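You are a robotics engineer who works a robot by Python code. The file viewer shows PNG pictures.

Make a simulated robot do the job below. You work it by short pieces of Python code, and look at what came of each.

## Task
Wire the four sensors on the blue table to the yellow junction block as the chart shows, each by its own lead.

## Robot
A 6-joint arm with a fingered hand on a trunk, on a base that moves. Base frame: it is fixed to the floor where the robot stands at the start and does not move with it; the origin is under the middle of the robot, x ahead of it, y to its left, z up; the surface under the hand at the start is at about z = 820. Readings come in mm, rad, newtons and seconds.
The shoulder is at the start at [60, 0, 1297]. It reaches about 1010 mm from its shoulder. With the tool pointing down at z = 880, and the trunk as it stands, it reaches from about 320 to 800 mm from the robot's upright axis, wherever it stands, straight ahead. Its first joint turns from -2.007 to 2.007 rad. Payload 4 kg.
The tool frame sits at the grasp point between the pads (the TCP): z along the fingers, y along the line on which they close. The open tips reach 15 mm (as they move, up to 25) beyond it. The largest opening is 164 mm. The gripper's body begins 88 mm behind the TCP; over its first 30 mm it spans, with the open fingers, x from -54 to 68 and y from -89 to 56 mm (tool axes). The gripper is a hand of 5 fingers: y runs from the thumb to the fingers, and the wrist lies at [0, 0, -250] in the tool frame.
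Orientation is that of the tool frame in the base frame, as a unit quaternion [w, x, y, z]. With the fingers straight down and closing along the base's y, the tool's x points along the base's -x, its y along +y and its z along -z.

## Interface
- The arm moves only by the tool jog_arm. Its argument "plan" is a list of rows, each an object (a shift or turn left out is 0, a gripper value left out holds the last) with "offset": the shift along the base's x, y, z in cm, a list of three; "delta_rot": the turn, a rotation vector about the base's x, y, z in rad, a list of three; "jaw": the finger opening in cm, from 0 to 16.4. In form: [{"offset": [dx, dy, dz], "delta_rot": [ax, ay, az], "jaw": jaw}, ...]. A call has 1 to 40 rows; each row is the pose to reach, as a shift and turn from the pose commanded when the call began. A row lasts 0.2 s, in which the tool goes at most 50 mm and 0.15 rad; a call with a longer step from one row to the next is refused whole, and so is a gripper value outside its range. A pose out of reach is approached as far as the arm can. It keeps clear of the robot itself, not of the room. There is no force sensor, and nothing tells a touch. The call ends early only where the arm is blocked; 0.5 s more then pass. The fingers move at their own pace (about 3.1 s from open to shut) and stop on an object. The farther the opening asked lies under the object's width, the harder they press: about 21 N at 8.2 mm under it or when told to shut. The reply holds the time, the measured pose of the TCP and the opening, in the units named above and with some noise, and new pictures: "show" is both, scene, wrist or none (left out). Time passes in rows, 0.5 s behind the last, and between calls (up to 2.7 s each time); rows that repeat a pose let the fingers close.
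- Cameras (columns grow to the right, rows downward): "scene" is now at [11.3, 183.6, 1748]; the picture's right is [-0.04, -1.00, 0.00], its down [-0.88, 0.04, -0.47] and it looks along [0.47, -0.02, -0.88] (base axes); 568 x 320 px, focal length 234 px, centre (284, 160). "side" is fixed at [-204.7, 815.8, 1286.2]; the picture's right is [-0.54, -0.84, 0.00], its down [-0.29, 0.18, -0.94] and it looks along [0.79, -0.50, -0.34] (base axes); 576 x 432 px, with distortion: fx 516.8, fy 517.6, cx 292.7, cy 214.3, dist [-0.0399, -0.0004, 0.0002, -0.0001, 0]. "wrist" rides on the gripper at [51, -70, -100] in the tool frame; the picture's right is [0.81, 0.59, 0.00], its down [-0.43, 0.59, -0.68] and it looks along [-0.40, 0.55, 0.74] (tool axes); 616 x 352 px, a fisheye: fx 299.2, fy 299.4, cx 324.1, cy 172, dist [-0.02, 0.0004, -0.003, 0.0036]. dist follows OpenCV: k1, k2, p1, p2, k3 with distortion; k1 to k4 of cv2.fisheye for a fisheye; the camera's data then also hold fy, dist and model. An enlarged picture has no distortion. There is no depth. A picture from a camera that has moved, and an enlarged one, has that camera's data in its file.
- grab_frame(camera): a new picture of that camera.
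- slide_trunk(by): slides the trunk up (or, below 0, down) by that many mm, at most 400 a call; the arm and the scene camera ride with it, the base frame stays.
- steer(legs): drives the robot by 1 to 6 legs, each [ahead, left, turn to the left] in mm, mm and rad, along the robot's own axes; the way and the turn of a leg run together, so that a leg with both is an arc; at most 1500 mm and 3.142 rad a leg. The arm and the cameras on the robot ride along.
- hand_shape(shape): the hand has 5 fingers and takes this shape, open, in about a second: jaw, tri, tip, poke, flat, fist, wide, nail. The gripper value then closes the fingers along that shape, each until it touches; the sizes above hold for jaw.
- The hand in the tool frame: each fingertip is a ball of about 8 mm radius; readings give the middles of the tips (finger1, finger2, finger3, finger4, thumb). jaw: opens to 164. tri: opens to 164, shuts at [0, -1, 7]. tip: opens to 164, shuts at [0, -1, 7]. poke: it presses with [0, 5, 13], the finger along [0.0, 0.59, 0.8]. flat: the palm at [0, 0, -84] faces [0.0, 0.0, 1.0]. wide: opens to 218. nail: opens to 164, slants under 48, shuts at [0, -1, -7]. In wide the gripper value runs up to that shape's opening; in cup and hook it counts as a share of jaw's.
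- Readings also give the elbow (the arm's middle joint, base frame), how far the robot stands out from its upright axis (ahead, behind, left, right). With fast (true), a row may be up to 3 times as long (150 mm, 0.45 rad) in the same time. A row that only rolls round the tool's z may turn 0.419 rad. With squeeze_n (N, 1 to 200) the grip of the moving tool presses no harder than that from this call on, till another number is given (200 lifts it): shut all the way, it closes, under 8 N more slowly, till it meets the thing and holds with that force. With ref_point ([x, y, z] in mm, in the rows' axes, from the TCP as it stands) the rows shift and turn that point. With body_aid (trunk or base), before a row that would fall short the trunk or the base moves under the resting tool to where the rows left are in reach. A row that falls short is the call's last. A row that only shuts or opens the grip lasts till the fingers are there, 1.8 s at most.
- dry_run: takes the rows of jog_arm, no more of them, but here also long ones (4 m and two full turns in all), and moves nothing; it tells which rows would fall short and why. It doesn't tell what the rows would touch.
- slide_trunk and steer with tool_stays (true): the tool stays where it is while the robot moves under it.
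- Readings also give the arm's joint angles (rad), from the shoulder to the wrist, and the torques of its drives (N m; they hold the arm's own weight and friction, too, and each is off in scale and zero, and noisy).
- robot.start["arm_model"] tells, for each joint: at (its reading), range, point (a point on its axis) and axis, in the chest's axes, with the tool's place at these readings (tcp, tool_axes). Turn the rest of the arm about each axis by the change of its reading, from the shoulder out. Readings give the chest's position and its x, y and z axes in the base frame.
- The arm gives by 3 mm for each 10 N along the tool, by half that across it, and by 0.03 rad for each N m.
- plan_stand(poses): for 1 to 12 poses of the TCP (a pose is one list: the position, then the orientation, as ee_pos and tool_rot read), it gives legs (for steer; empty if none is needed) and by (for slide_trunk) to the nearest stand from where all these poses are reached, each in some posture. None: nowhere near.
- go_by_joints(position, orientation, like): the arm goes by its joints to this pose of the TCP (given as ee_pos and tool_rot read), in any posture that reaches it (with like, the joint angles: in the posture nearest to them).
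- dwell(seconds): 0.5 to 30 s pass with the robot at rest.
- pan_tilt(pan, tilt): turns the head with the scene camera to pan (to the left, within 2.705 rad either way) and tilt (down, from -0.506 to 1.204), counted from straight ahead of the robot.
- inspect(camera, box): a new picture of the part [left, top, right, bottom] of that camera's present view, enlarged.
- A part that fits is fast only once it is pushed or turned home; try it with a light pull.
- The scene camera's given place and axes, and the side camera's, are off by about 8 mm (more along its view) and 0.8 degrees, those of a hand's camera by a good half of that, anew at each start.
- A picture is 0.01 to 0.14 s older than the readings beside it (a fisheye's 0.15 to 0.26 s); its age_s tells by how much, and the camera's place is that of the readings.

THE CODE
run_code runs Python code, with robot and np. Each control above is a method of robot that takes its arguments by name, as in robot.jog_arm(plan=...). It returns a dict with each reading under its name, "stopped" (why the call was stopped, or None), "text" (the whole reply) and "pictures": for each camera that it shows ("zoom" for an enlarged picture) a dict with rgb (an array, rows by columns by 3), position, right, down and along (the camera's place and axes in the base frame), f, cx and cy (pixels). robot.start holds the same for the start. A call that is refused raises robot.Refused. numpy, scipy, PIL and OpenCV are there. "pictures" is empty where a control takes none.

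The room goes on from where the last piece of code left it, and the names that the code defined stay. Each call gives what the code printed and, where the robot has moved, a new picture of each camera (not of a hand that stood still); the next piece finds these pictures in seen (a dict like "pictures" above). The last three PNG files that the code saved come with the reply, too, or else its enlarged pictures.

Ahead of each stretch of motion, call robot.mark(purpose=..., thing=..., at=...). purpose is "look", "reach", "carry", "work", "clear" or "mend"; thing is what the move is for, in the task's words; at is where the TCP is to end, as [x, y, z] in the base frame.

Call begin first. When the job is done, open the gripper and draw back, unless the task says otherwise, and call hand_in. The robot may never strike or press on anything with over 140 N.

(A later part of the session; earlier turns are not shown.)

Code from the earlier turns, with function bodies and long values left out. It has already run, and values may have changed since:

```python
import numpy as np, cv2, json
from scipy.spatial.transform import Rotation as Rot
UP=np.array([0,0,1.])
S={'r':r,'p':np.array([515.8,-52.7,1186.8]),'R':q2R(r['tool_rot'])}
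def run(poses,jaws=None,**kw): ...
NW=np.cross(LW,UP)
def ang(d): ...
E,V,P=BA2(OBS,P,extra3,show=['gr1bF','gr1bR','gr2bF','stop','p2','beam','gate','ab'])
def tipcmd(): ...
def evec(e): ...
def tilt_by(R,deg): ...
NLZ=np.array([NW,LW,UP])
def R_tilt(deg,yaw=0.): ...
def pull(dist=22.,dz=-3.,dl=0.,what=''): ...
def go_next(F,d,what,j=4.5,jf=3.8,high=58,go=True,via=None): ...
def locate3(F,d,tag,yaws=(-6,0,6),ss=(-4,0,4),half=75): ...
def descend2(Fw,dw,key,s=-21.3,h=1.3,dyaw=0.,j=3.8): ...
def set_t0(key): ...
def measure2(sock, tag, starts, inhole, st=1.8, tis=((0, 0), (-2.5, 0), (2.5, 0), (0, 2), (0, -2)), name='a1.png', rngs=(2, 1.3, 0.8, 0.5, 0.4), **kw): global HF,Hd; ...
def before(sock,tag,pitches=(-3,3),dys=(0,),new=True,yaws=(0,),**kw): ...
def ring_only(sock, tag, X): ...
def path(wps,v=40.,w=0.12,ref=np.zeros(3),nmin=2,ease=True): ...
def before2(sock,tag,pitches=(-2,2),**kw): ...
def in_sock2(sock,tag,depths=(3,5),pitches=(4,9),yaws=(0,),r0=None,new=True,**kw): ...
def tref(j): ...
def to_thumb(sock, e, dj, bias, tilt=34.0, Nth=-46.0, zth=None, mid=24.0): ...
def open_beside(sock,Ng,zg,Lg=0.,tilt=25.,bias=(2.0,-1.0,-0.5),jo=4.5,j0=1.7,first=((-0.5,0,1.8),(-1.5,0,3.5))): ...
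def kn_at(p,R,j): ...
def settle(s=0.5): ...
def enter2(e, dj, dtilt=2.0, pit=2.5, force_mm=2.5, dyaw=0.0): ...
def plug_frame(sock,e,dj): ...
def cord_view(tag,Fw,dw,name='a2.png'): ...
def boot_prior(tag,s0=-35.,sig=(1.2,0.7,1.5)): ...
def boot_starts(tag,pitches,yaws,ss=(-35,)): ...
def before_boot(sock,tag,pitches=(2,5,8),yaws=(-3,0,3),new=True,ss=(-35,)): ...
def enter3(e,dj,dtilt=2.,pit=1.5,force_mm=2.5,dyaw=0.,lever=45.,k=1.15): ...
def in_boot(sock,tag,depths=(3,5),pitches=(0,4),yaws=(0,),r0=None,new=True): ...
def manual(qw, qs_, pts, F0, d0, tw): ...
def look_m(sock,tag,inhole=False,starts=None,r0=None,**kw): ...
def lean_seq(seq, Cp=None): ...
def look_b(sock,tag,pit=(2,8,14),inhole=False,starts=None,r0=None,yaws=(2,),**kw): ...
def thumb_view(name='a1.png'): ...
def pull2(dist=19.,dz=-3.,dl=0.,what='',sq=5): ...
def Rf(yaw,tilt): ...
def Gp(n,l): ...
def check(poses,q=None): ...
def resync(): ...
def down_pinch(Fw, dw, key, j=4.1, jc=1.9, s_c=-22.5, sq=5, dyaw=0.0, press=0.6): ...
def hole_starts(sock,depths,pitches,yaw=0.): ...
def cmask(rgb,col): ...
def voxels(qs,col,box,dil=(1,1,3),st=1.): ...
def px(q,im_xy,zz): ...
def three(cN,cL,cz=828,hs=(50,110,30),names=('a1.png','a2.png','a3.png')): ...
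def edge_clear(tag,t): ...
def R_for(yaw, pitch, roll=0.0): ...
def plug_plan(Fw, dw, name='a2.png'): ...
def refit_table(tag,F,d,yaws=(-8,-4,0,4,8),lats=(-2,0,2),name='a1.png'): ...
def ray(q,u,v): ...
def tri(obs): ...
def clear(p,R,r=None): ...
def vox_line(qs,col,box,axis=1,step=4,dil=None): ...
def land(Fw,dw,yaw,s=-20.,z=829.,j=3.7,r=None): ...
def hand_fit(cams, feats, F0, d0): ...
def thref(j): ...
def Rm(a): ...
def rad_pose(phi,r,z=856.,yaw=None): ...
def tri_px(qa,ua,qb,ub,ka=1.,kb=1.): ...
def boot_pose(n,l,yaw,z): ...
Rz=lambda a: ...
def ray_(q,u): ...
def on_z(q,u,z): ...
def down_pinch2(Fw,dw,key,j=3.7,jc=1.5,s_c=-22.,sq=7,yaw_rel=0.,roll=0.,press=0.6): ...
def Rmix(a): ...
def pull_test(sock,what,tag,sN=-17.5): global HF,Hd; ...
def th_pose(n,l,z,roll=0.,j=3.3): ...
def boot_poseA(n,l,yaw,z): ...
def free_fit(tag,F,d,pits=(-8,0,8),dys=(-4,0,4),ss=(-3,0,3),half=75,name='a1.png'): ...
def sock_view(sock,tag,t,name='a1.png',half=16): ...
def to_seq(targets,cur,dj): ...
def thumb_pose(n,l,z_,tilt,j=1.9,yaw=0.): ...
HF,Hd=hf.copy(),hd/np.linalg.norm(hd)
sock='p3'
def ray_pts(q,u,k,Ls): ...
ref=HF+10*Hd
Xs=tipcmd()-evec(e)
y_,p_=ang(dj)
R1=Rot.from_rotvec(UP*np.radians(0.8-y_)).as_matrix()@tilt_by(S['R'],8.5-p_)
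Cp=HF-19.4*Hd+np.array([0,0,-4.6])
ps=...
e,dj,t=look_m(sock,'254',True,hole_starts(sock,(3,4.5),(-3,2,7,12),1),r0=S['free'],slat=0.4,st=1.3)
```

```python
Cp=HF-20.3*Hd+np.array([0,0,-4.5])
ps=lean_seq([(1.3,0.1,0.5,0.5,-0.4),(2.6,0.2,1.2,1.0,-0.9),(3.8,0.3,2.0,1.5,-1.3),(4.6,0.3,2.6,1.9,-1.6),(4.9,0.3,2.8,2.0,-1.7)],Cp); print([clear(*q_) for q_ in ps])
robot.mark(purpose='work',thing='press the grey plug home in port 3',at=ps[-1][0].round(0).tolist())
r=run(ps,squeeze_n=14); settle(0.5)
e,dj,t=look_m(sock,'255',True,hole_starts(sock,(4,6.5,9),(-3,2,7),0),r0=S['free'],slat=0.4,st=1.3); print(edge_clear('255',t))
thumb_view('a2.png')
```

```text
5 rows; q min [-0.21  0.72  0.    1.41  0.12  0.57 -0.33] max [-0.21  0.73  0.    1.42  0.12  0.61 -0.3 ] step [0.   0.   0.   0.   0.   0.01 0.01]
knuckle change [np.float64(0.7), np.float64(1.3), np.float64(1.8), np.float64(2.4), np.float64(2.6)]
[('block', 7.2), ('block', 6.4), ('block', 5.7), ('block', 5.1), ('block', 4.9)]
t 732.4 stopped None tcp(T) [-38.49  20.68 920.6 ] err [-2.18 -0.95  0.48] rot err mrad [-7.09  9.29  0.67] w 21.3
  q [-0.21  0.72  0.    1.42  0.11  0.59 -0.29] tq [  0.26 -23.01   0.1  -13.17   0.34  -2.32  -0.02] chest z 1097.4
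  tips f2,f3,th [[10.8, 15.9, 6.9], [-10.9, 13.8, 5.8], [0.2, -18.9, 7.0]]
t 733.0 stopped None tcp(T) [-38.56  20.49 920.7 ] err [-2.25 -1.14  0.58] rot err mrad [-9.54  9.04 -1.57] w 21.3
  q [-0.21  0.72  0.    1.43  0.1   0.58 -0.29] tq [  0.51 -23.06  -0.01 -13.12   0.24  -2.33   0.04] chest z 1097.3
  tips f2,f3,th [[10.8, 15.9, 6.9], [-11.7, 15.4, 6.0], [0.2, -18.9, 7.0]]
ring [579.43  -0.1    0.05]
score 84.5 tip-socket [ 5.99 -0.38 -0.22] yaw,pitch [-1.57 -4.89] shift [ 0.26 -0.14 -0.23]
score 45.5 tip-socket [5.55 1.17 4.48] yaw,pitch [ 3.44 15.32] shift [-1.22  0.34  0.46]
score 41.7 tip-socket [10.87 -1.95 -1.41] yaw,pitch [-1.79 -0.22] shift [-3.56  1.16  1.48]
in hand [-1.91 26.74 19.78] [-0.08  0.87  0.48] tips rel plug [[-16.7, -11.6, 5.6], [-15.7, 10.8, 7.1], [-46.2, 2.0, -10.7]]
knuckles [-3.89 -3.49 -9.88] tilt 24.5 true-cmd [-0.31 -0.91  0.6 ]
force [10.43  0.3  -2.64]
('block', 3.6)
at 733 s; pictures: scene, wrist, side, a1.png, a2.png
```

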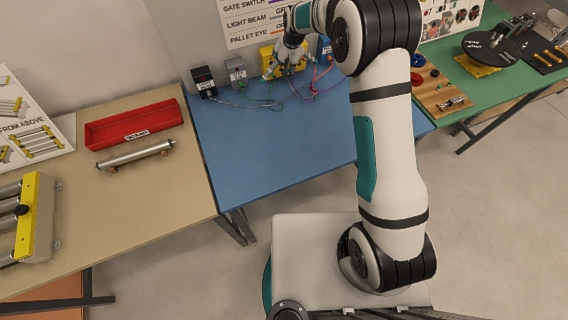

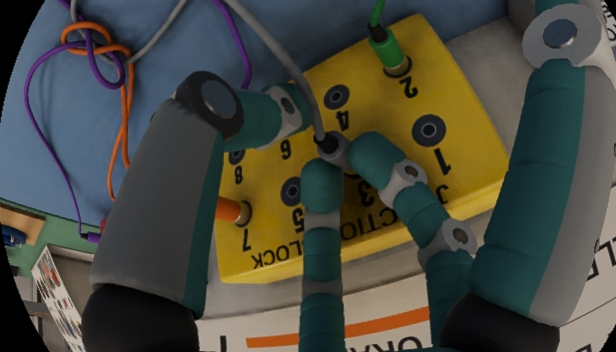

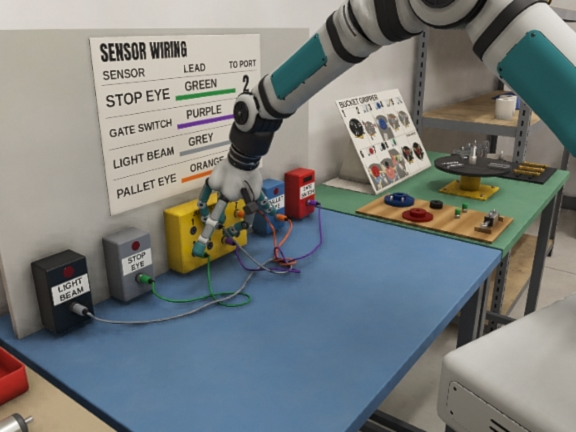

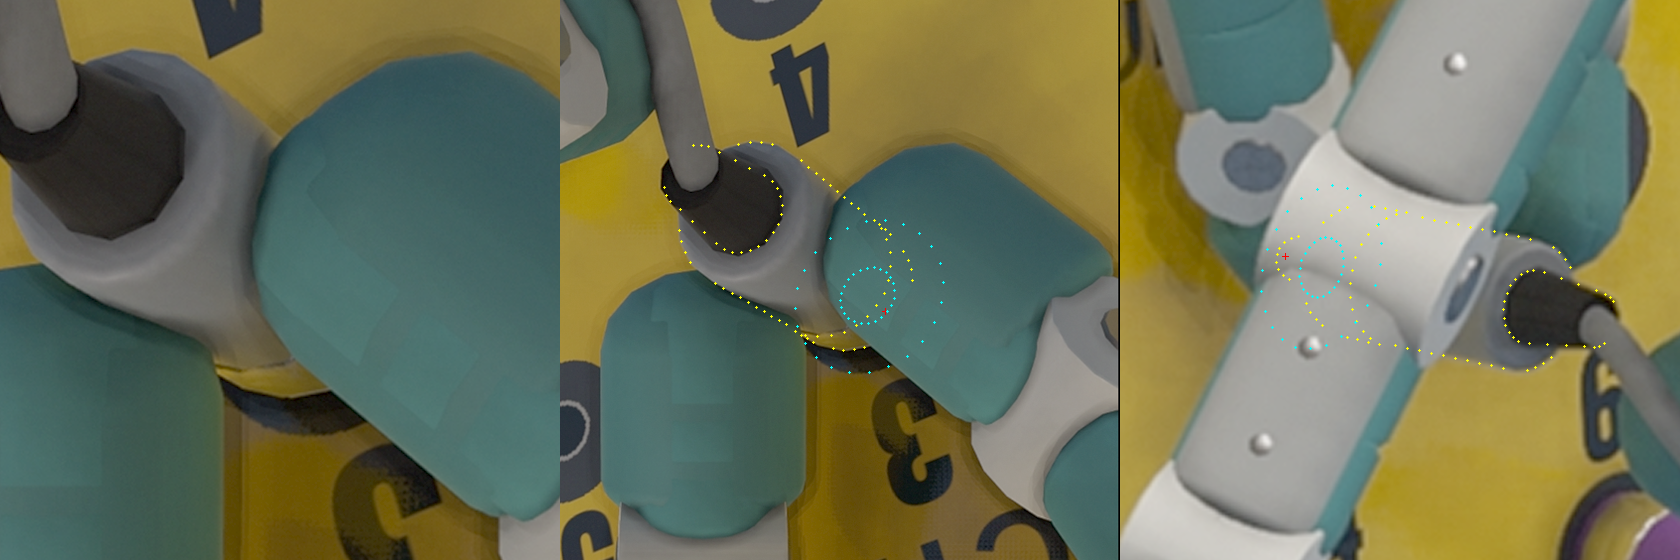

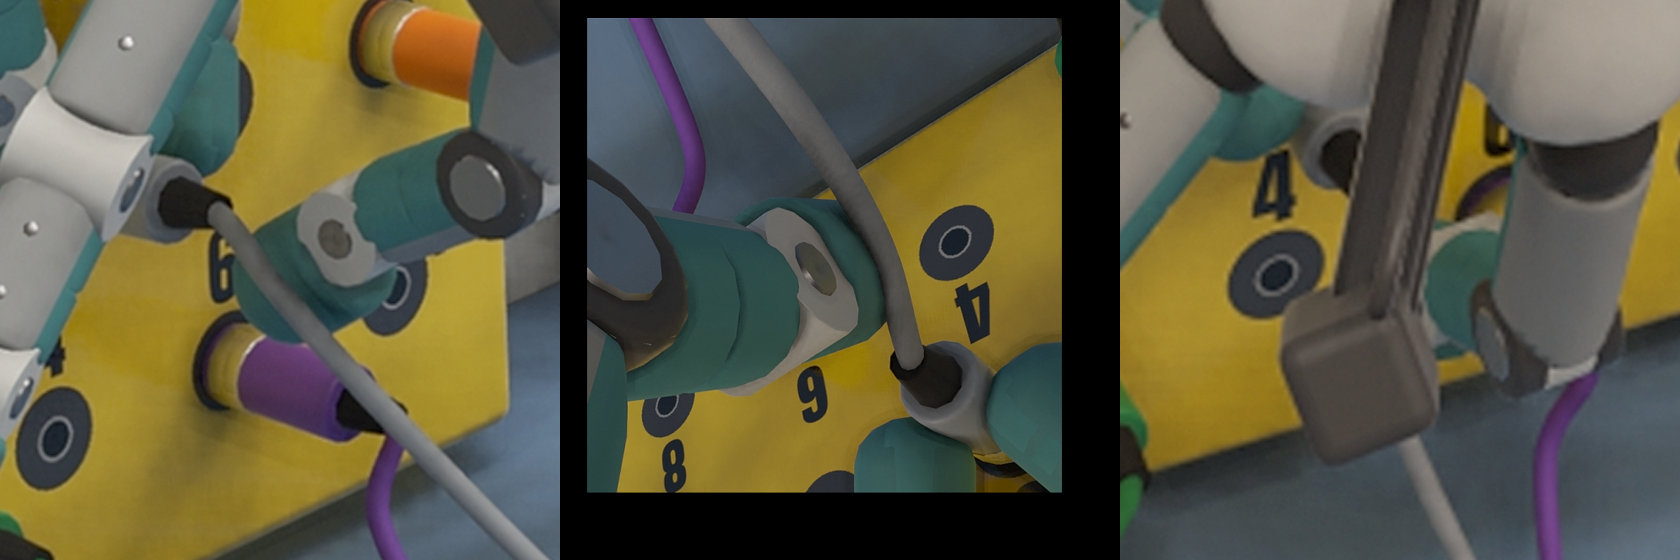

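```python
off=evec((1.0,-0.8,0.7))
p0,R0=S['p'].copy(),S['R'].copy(); print('thumb now',NLZ@(p0+off+R0@thref(1.9)-P[sock]),ang(R0[:,1]))
ps=[(p0-3.2*NW,R0),(p0-4.5*NW,R0),thumb_pose(-53,-2,-2.5,25,yaw=3.5),thumb_pose(-55,-2.2,0.5,25.5,yaw=3.5),thumb_pose(-55.5,-2.2,0.8,25.5,yaw=3.5),thumb_pose(-55.5,-2.2,0,25.5,yaw=3.5),thumb_pose(-55.5,-2.0,-3.5,26,yaw=3.2),thumb_pose(-54.5,-1.8,-5.8,26,yaw=3),thumb_pose(-54,-1.7,-6.2,26,yaw=3)]
jw=[None,3.1,None,None,1.75,1.9,None,None,None]
check(ps); print([clear(*q_,S['r188']) for q_ in ps[1:4]])
robot.mark(purpose='reach',thing='thumb behind the boot of the grey plug in port 3',at=ps[-1][0].round(0).tolist())
r=run(ps,jw,squeeze_n=14); settle(0.5)
e,dj,t=look_m(sock,'256',True,hole_starts(sock,(4,6.5),(-3,2,7),0),r0=S['free'],slat=0.4,st=1.3); print(edge_clear('256',t))
thumb_view('a2.png')
```

```text
thumb now [-48.25  -0.78  -5.39] [ 3.99 24.41]
9 rows; q min [-0.21  0.69  0.    1.44  0.12  0.53 -0.37] max [-0.19  0.72  0.    1.48  0.19  0.57 -0.3 ] step [0.01 0.01 0.   0.02 0.06 0.02 0.06]
[('block', 3.1), ('block', 3.6), ('block', 5.9)]
t 735.8 stopped None tcp(T) [-42.5   19.42 921.8 ] err [-0.09 -0.84  2.14] rot err mrad [-7.16  1.93 -0.92] w 19.7
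  q [-0.19  0.7   0.    1.47  0.18  0.54 -0.35] tq [  1.31 -19.31   0.29  -9.54   0.05  -0.6   -0.08] chest z 1097.4
  tips f2,f3,th [[10.2, 13.9, 7.2], [-9.7, 15.5, 7.2], [-0.5, -18.6, 5.9]]
t 736.3 stopped None tcp(T) [-42.5   19.42 921.5 ] err [-0.09 -0.84  1.84] rot err mrad [-7.16  1.93 -0.92] w 17.8
  q [-0.19  0.7   0.    1.47  0.18  0.54 -0.36] tq [  1.99 -19.59   0.08  -9.56  -0.14  -0.48   0.1 ] chest z 1097.3
  tips f2,f3,th [[10.2, 13.9, 7.2], [-9.7, 15.5, 7.2], [-0.3, -18.3, 7.1]]
ring [300.    0.8   0.8]
score 74.8 tip-socket [5.32 0.22 0.99] yaw,pitch [1.34 8.04] shift [ 0.87 -0.42 -0.15]
score 47.2 tip-socket [4.12 0.25 0.63] yaw,pitch [-0.43  3.25] shift [0.38 0.4  1.75]
score 43.5 tip-socket [ 5.25 -0.11  1.79] yaw,pitch [0.67 5.88] shift [ 0.75 -0.3   1.99]
in hand [-0.34 28.49 23.85] [-0.03  0.95  0.3 ] tips rel plug [[-19.2, -10.1, 11.4], [-17.2, 9.8, 12.0], [-49.6, 1.3, 1.8]]
knuckles [-11.05  -8.86 -13.55] tilt 26.0 true-cmd [ 1.7  -1.19  1.87]
force [ 3.46 -0.74 -5.07]
('block', 9.0)
at 737 s; pictures: scene, wrist, side, a1.png, a2.png
```

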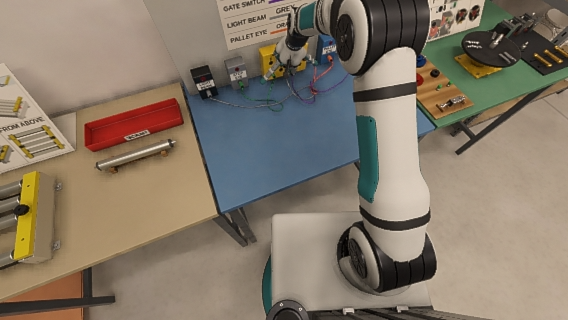

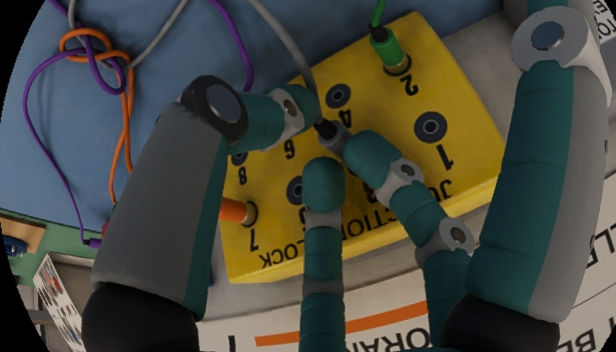

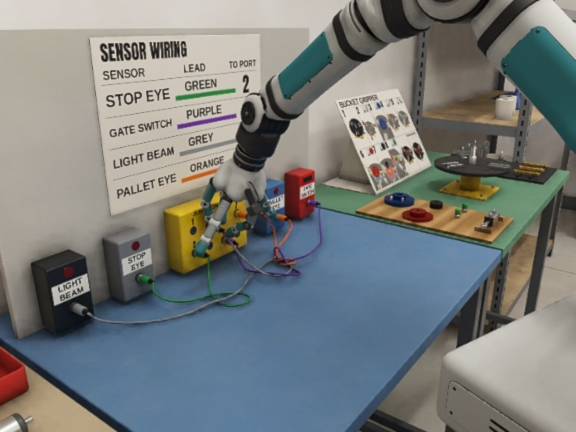

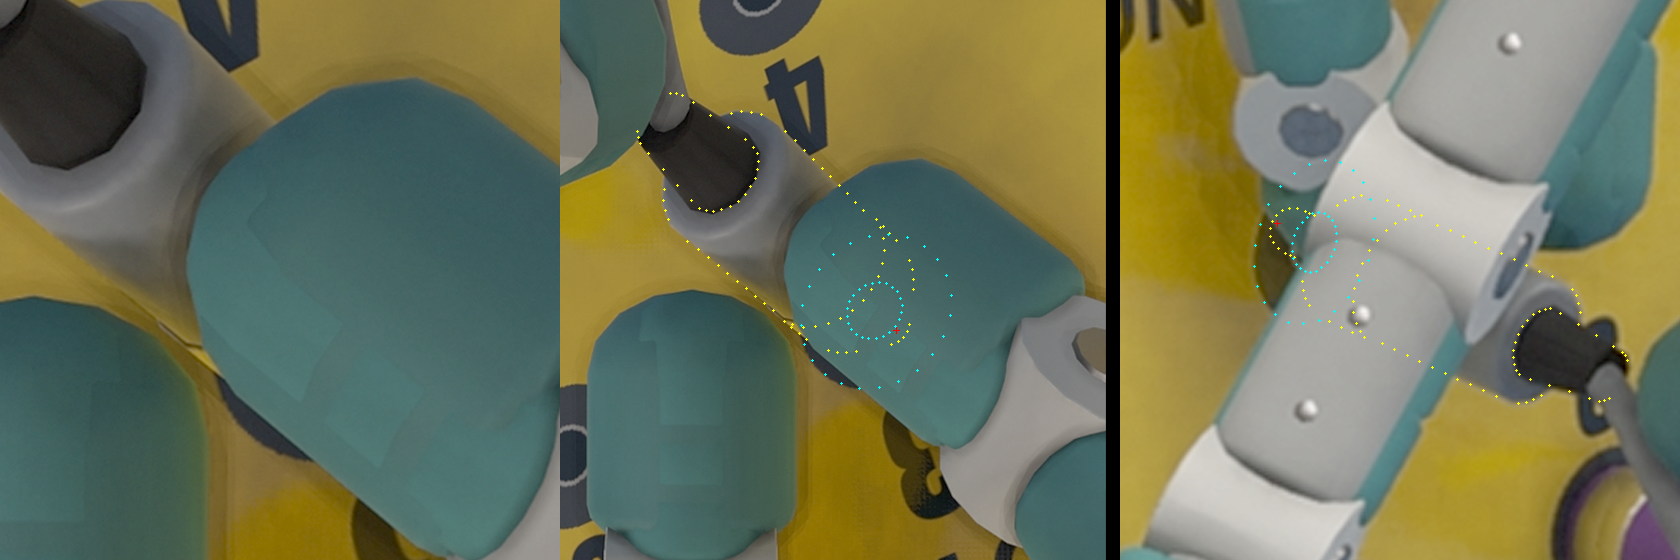

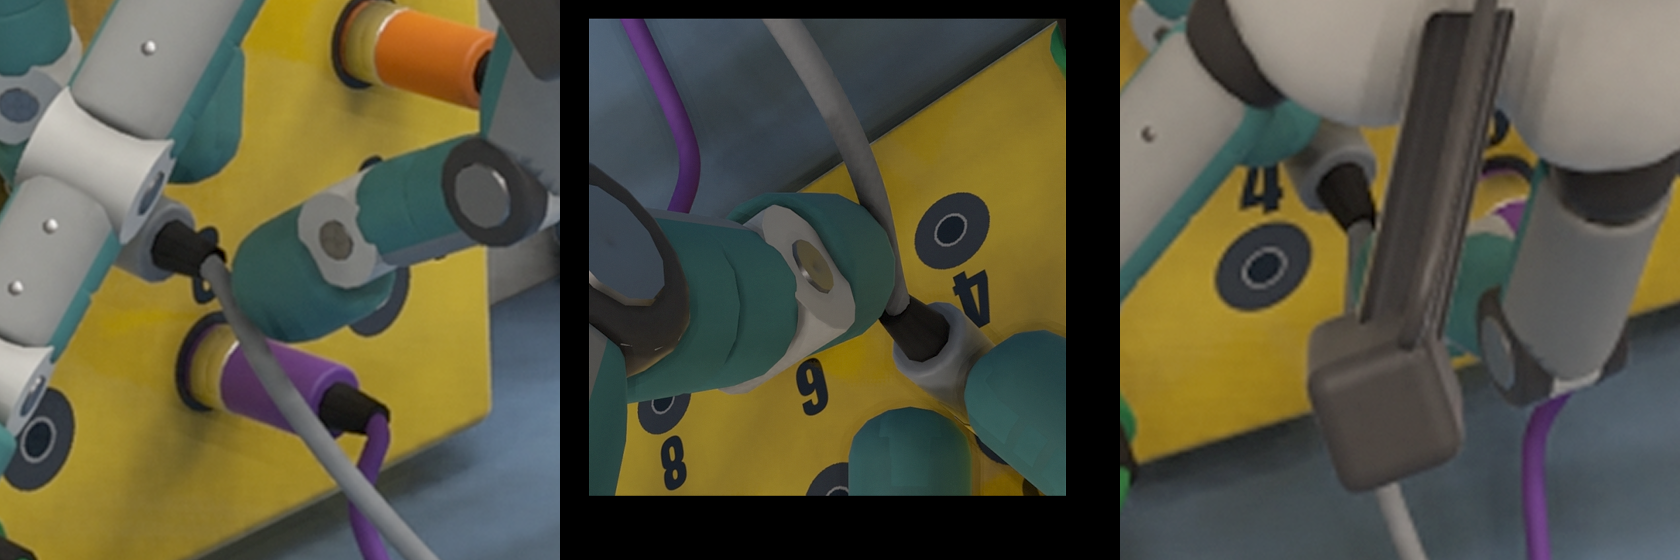

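```python
S['free_old']=S['free']; off=evec((1.5,-1.0,1.5))
print('thumb now',NLZ@(S['p']+off+S['R']@thref(1.9)-P[sock]))
ps=[thumb_pose(-56,-4.3,-6.0,26.7,yaw=6),thumb_pose(-57,-5,-8.3,28,yaw=7),thumb_pose(-56.3,-4.6,-10,29,yaw=6.5),thumb_pose(-54.3,-3.0,-10.2,29,yaw=4.5),thumb_pose(-52.6,-1.8,-9.7,29,yaw=3),thumb_pose(-52,-1.5,-9.5,29,yaw=2.6)]
check(ps); print([clear(*q_) for q_ in ps[-1:]])
robot.mark(purpose='reach',thing='thumb behind the boot of the grey plug in port 3',at=ps[-1][0].round(0).tolist())
r=run(ps); settle(0.5)
e,dj,t=look_m(sock,'257',True,hole_starts(sock,(4,6.5),(0,4,8),0),r0=S['free'],slat=0.4,st=1.3); print(edge_clear('257',t))
thumb_view('a2.png')
```

```text
thumb now [-53.5  -1.9  -5.4]
6 rows; q min [-0.19  0.68  0.    1.49  0.25  0.44 -0.57] max [-0.17  0.69  0.    1.53  0.33  0.52 -0.41] step [0.01 0.01 0.   0.03 0.05 0.03 0.08]
[('block', 11.2)]
t 738.4 stopped None tcp(T) [-41.67  18.79 917.8 ] err [-0.03 -1.76  1.59] rot err mrad [-2.98  3.31 -1.99] w 18.8
  q [-0.19  0.68  0.    1.52  0.23  0.46 -0.4 ] tq [  2.17 -20.85  -0.44  -9.93   0.04  -1.15  -0.01] chest z 1097.4
  tips f2,f3,th [[10.8, 12.8, 6.2], [-10.9, 14.0, 7.0], [-0.6, -19.5, 6.9]]
t 738.9 stopped None tcp(T) [-41.69  19.01 917.8 ] err [-0.05 -1.53  1.59] rot err mrad [-2.98  3.31 -1.99] w 18.8
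  q [-0.19  0.68  0.    1.52  0.23  0.46 -0.4 ] tq [  2.88 -20.1    0.26 -10.19   0.    -1.3   -0.02] chest z 1097.3
  tips f2,f3,th [[10.4, 14.1, 6.7], [-10.9, 14.0, 7.0], [-0.4, -17.4, 6.7]]
ring [393.58   0.8    0.05]
score 66.4 tip-socket [5.6  0.08 0.5 ] yaw,pitch [2.34 8.18] shift [ 0.94  0.26 -0.12]
score 41.6 tip-socket [6.76 0.45 0.54] yaw,pitch [1.58 4.4 ] shift [ 2.51 -0.22 -0.61]
score 39.0 tip-socket [5.08 0.29 0.18] yaw,pitch [0.32 2.28] shift [ 1.38  0.13 -0.21]
in hand [-0.82 28.16 22.43] [-0.    0.94  0.35] tips rel plug [[-18.7, -11.2, 9.8], [-18.6, 10.1, 9.6], [-48.2, -0.4, -1.1]]
knuckles [-13.77 -10.31 -14.22] tilt 29.0 true-cmd [ 1.75 -0.98  1.88]
force [ 7.5  -2.2  -6.36]
('block', 10.4)
at 739 s; pictures: scene, wrist, side, a1.png, a2.png
```

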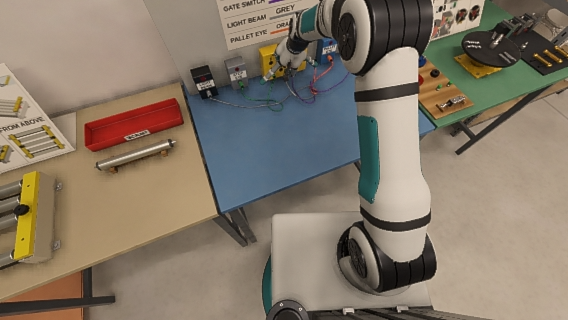

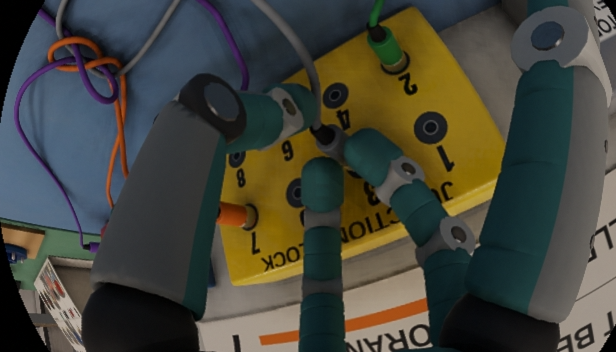

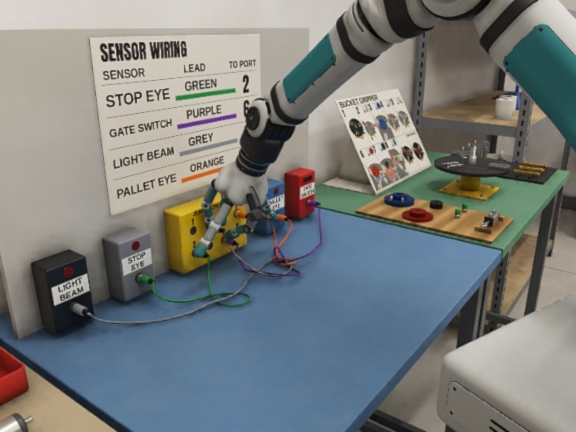

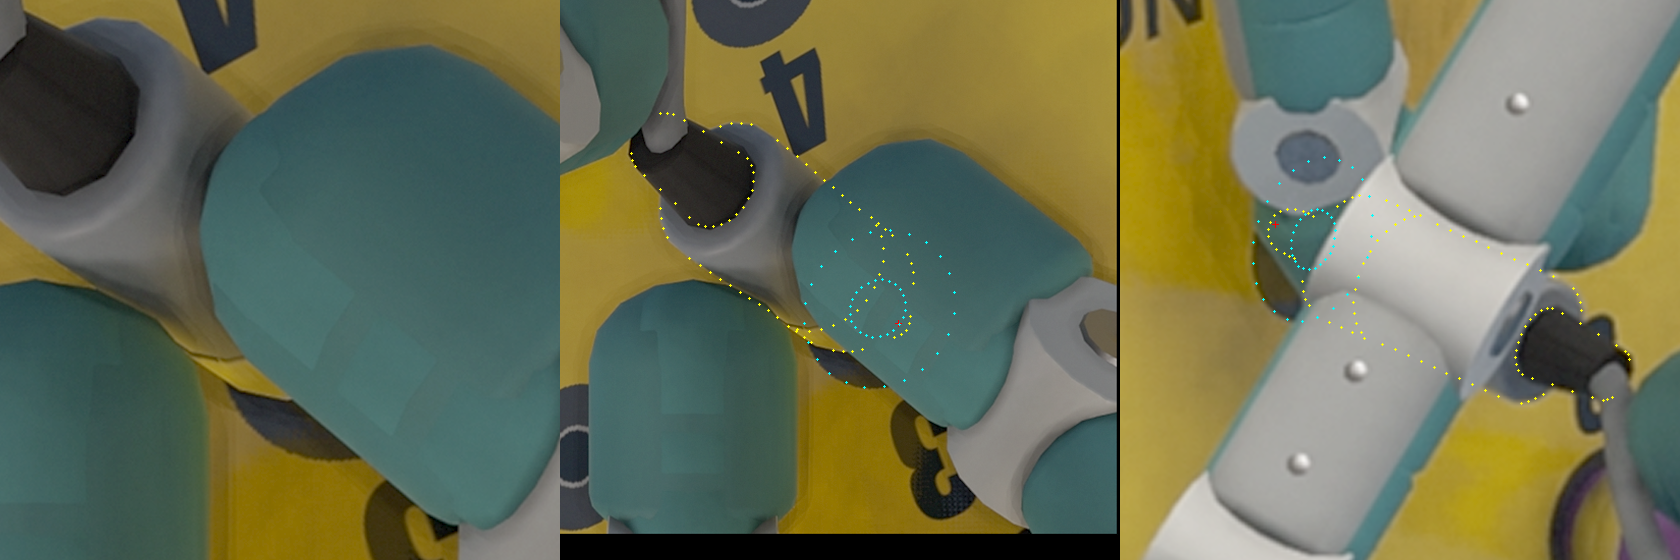

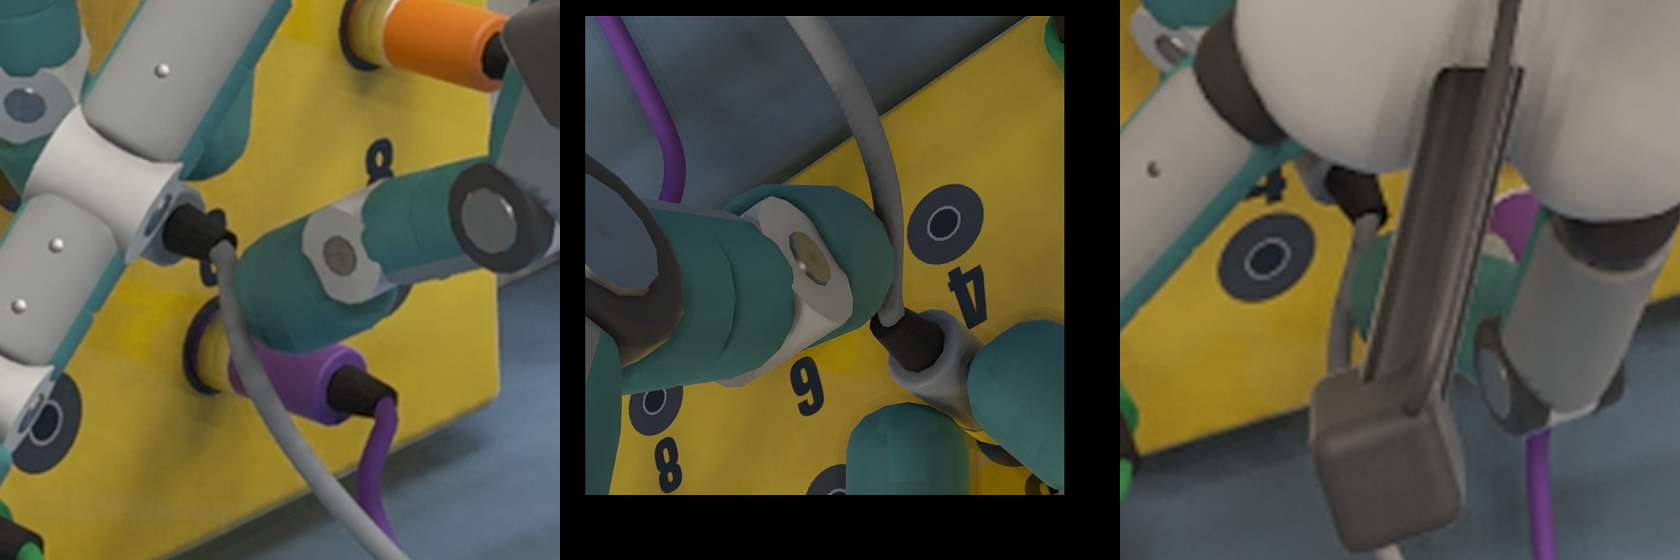

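```python
ps=[thumb_pose(-50.3,-1.5,-9.7,29.5,yaw=2.4),thumb_pose(-48.3,-1.5,-9.5,30,yaw=2.2),thumb_pose(-46.5,-1.3,-8.7,30.3,yaw=2),thumb_pose(-45.3,-1.1,-7.6,30.3,yaw=1.8),thumb_pose(-45,-1.0,-7.2,30.3,yaw=1.8)]
check(ps); print([clear(*q_) for q_ in ps[-1:]])
robot.mark(purpose='work',thing='press the grey plug home in port 3',at=ps[-1][0].round(0).tolist())
r=run(ps); settle(0.5)
e,dj,t=look_m(sock,'258',True,hole_starts(sock,(5,7,9),(0,4,8),1),r0=S['free'],slat=0.4,st=1.3); print(edge_clear('258',t))
thumb_view('a2.png')
```

```text
5 rows; q min [-0.2   0.69  0.    1.52  0.25  0.42 -0.42] max [-0.19  0.69  0.    1.53  0.26  0.43 -0.4 ] step [0.   0.   0.   0.   0.01 0.01 0.01]
[('block', 6.3)]
t 740.4 stopped None tcp(T) [-36.68  20.1  919.2 ] err [-1.71 -0.77  0.42] rot err mrad [-11.04   7.65  -1.08] w 19.8
  q [-0.19  0.69  0.    1.52  0.22  0.43 -0.38] tq [  1.97 -21.46   0.54 -13.03   0.12  -2.55   0.09] chest z 1099.3
  tips f2,f3,th [[10.3, 14.7, 5.6], [-10.9, 14.0, 7.0], [-0.5, -19.7, 6.4]]
t 740.9 stopped None tcp(T) [-37.09  20.15 919.7 ] err [-2.12 -0.72  0.92] rot err mrad [-11.04   7.65  -1.08] w 18.6
  q [-0.19  0.69  0.    1.52  0.22  0.43 -0.38] tq [  1.28 -21.91   0.3  -12.13   0.37  -2.66  -0.08] chest z 1099.4
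  tips f2,f3,th [[10.1, 15.3, 7.0], [-10.1, 14.7, 7.2], [-0.2, -19.3, 6.3]]
ring [429.39  -1.     2.  ]
score 71.5 tip-socket [5.4  0.05 0.87] yaw,pitch [2.71 8.96] shift [ 0.04  0.6  -0.36]
score 56.7 tip-socket [ 5.97 -0.87 -1.08] yaw,pitch [0.27 4.73] shift [ 0.77  0.89 -0.15]
score 45.4 tip-socket [ 1.67 -0.16  1.66] yaw,pitch [-3.1   7.23] shift [ 1.07 -0.04 -1.05]
in hand [-1.04 23.36 21.55] [0.02 0.94 0.35] tips rel plug [[-12.5, -11.5, 10.6], [-13.3, 8.7, 10.4], [-45.3, -1.6, -0.8]]
knuckles [-10.64  -6.18  -9.37] tilt 30.3 true-cmd [-0.62 -0.59  0.47]
force [14.59 -0.98 -6.72]
('block', 6.3)
at 741 s; pictures: scene, wrist, side, a1.png, a2.png
```

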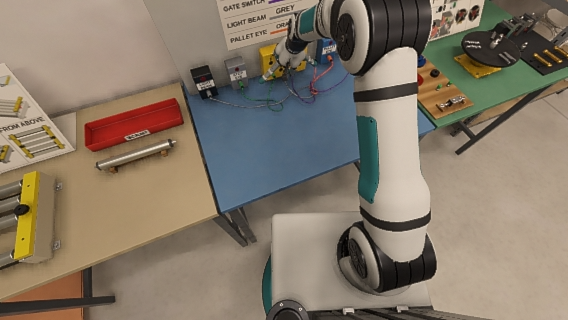

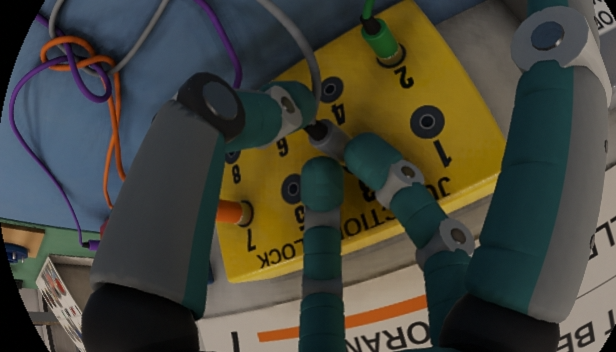

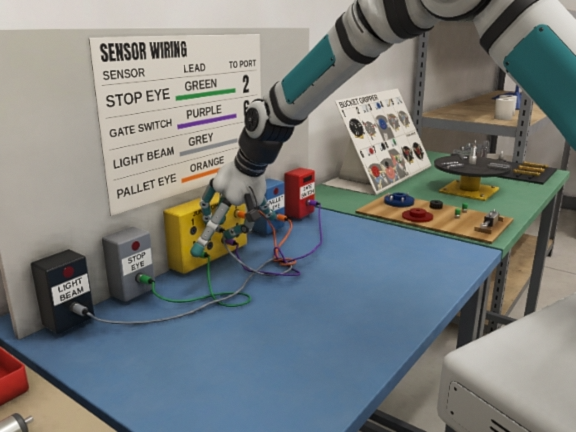

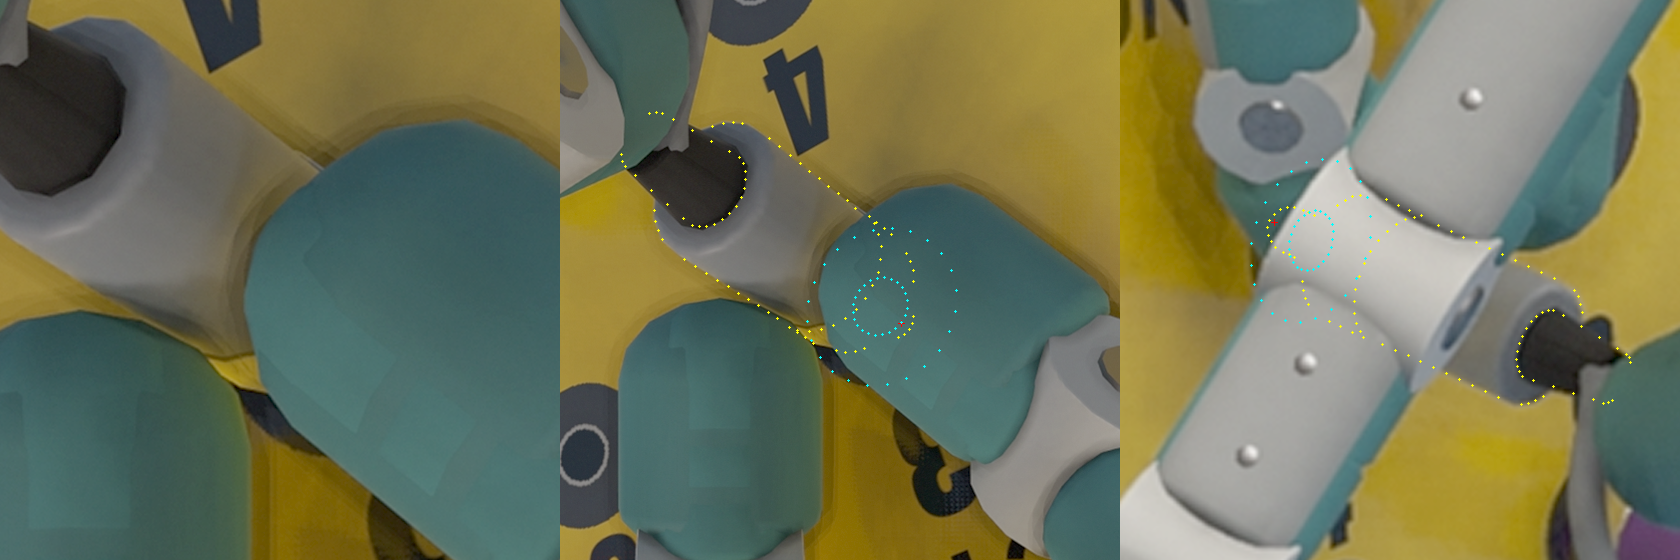

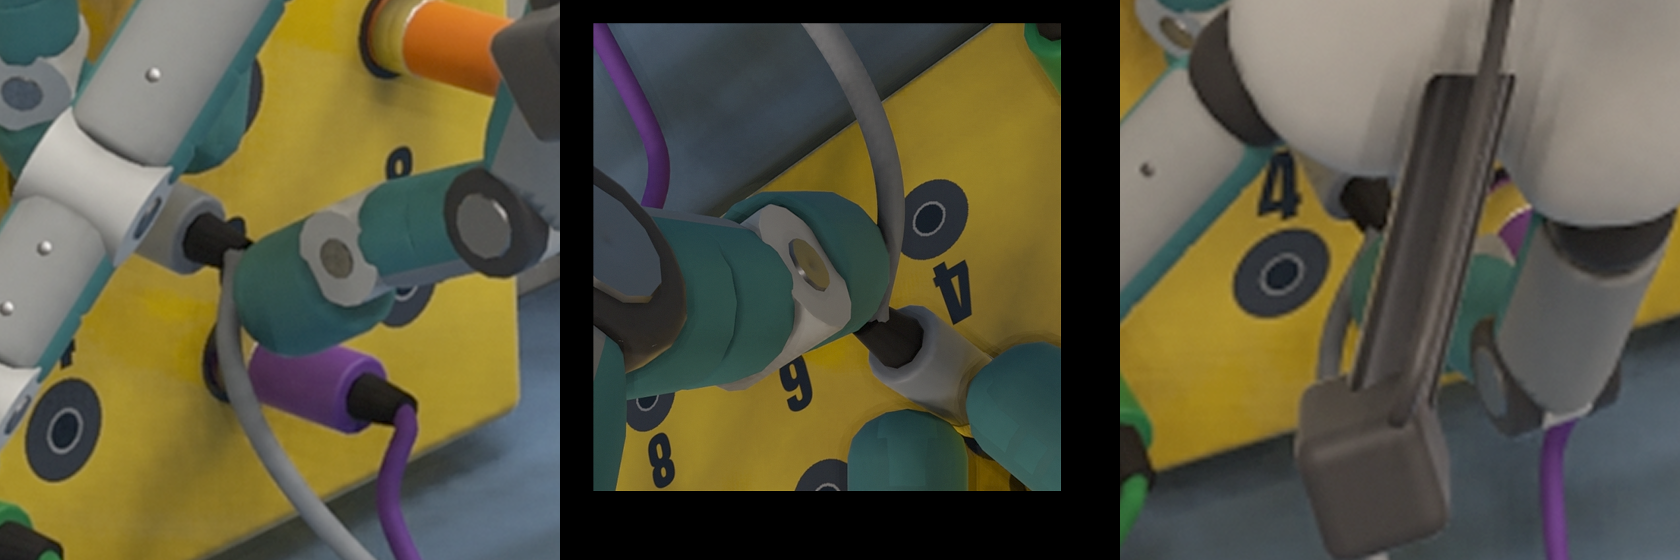

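```python
ps=[thumb_pose(-44.7,-0.9,-5.6,30.3,yaw=1.7),thumb_pose(-44.1,-0.8,-3.9,30.3,yaw=1.5),thumb_pose(-43.0,-0.6,-2.4,30.3,yaw=1.2),thumb_pose(-41.6,-0.5,-1.4,30.3,yaw=1),thumb_pose(-40.6,-0.5,-1.0,30.3,yaw=1)]
check(ps); print([clear(*q_) for q_ in ps[-1:]])
robot.mark(purpose='work',thing='press the grey plug home in port 3',at=ps[-1][0].round(0).tolist())
r=run(ps); settle(0.5)
e,dj,t=look_m(sock,'259',True,hole_starts(sock,(5.5,8,10),(-2,2,7),1),r0=S['free'],slat=0.4,st=1.3); print(edge_clear('259',t))
thumb_view('a2.png')
```

```text
5 rows; q min [-0.2   0.69  0.    1.49  0.22  0.42 -0.4 ] max [-0.19  0.7   0.    1.51  0.24  0.44 -0.36] step [0.   0.   0.   0.01 0.01 0.   0.02]
[('block', 1.7)]
t 742.4 stopped None tcp(T) [-33.94  21.41 923.8 ] err [-3.37  0.21 -1.18] rot err mrad [-8.38 10.38 -4.  ] w 20.1
  q [-0.2   0.69  0.    1.5   0.2   0.45 -0.33] tq [  0.26 -23.47   0.5  -14.55   0.39  -3.2   -0.01] chest z 1099.3
  tips f2,f3,th [[9.9, 14.3, 5.9], [-10.2, 13.5, 5.1], [0.7, -15.8, 5.4]]
t 743.0 stopped None tcp(T) [-33.84  21.37 923.9 ] err [-3.28  0.17 -1.08] rot err mrad [-8.38 10.38 -4.  ] w 18.7
  q [-0.2   0.69  0.    1.5   0.19  0.45 -0.33] tq [  0.36 -23.13   0.43 -14.46   0.28  -3.09  -0.04] chest z 1099.3
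  tips f2,f3,th [[9.7, 14.2, 7.1], [-10.2, 13.5, 5.1], [0.2, -17.2, 6.6]]
ring [630.58  -3.85  -0.85]
score 84.4 tip-socket [10.51  0.54  0.65] yaw,pitch [2.36 0.53] shift [ 0.78 -0.31 -0.33]
score 58.9 tip-socket [ 7.84 -0.38  0.95] yaw,pitch [-2.82 -1.11] shift [ 0.15 -0.1  -0.07]
score 57.1 tip-socket [ 6.89 -1.1   0.45] yaw,pitch [-4.95 -2.41] shift [-0.21 -0.05 -0.01]
in hand [-0.31 22.88 24.85] [0.03 0.87 0.48] tips rel plug [[-15.9, -10.5, 11.3], [-18.0, 9.3, 12.8], [-43.9, -1.8, -3.5]]
knuckles [-6.31 -3.09 -6.44] tilt 30.3 true-cmd [-1.21 -0.6  -1.29]
force [15.76 -0.2  -4.11]
('block', 3.2)
at 743 s; pictures: scene, wrist, side, a1.png, a2.png
```

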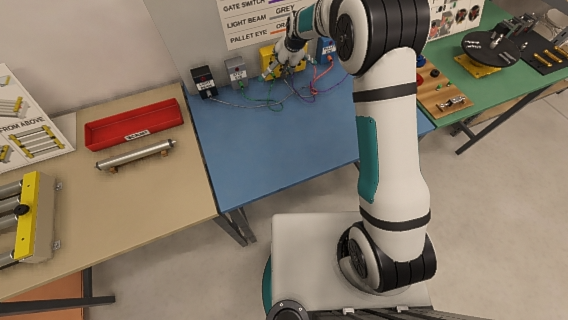

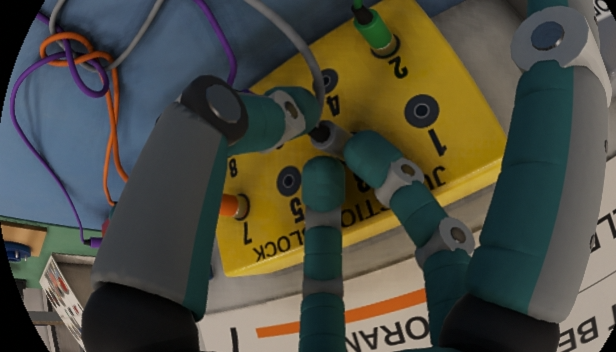

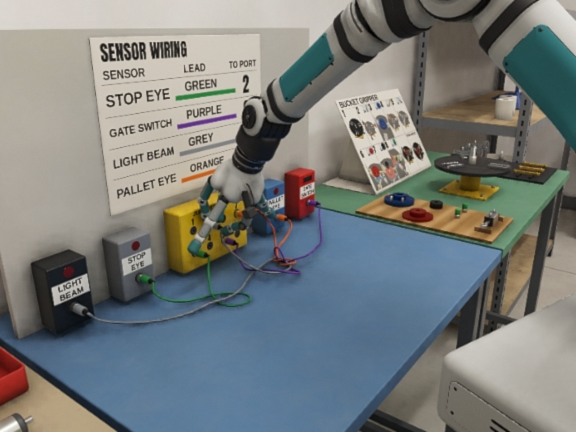

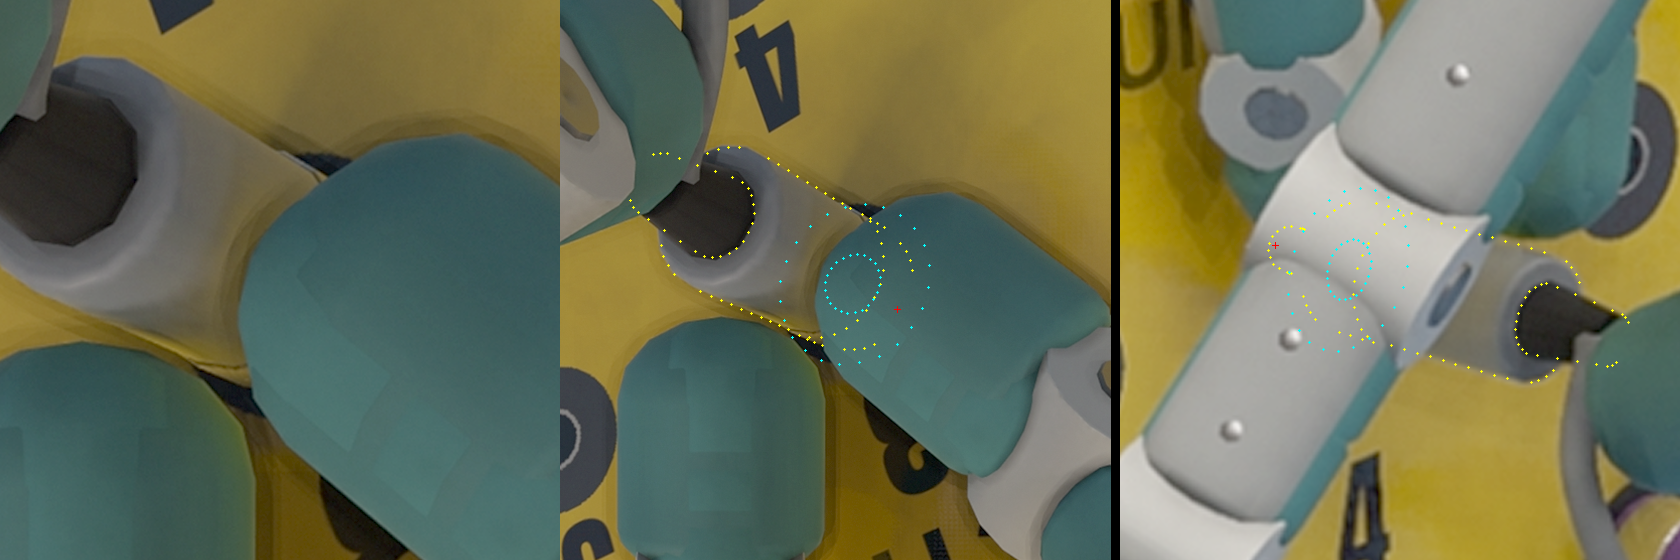

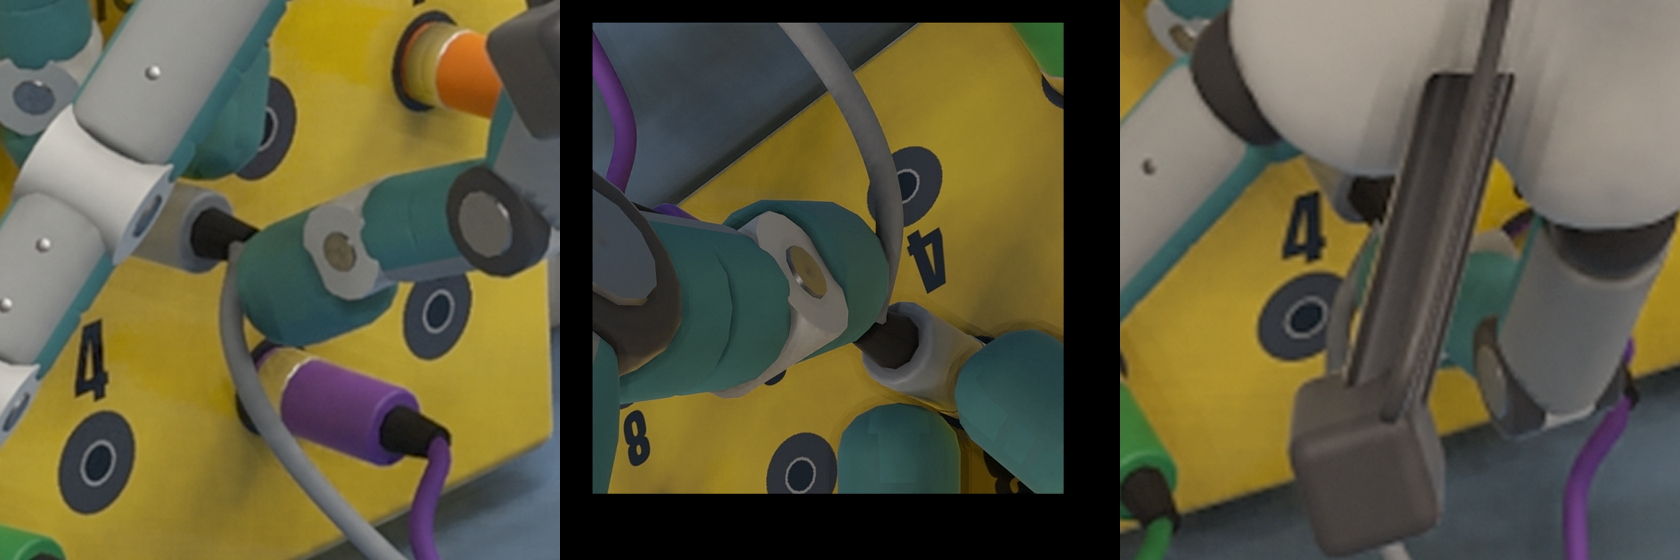

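```python
e,dj,t=pull_test(sock,'the grey plug in port 3','260')
thumb_view('a2.png')
```

```text
[ -9.81   0.02 -16.61]
11 rows; q min [-0.2   0.68  0.    1.51  0.22  0.39 -0.39] max [-0.19  0.7   0.    1.55  0.25  0.43 -0.36] step [0.   0.01 0.   0.01 0.01 0.01 0.01]
[('block', 2.6), ('block', 5.2), ('block', 6.0), ('block', 6.0), ('block', 6.0), ('block', 6.0), ('block', 6.0), ('block', 7.5), ('block', 8.7), ('block', 9.0)]
t 746.3 stopped None tcp(T) [-43.38  19.65 907.8 ] err [-0.   -1.57 -0.57] rot err mrad [-6.91  4.72 -5.37] w 25.2
  q [-0.2   0.68  0.    1.56  0.23  0.39 -0.37] tq [  1.79 -21.54  -0.04 -10.47   0.31  -1.    -0.13] chest z 1097.4
  tips f2,f3,th [[11.0, 10.0, 2.3], [-11.7, 13.2, 4.2], [0.3, -11.1, 2.2]]
t 746.8 stopped None tcp(T) [-43.35  19.43 908.5 ] err [ 0.02 -1.79  0.13] rot err mrad [-6.69  1.61 -3.91] w 23.4
  q [-0.2   0.68  0.    1.56  0.23  0.39 -0.37] tq [  1.2  -21.05   0.16 -10.41   0.17  -1.05  -0.06] chest z 1097.5
  tips f2,f3,th [[8.7, 9.0, 3.1], [-10.7, 10.0, 3.3], [0.3, -11.1, 2.2]]
ring [351.09  -0.4   -0.1 ]
score 33.3 tip-socket [5.68 3.37 2.62] yaw,pitch [3.65 0.4 ] shift [-0.22  0.4   0.41]
score 33.1 tip-socket [ 6.69 -0.08  0.53] yaw,pitch [-4.97 -4.81] shift [0.27 0.19 0.25]
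score 32.2 tip-socket [5.7  2.88 2.26] yaw,pitch [ 2.87 -0.14] shift [-0.33  0.45  0.45]
in hand [ 2.57 35.92 13.16] [0.05 0.87 0.49] tips rel plug [[-28.0, -7.6, -4.6], [-28.1, 11.8, -4.2], [-46.3, -0.1, -13.7]]
knuckles [-18.09 -16.19 -22.07] tilt 30.3 true-cmd [ 1.28 -1.02  0.35]
force [ 6.75  0.12 -4.96]
at 747 s; pictures: scene, wrist, side, a1.png, a2.png
```

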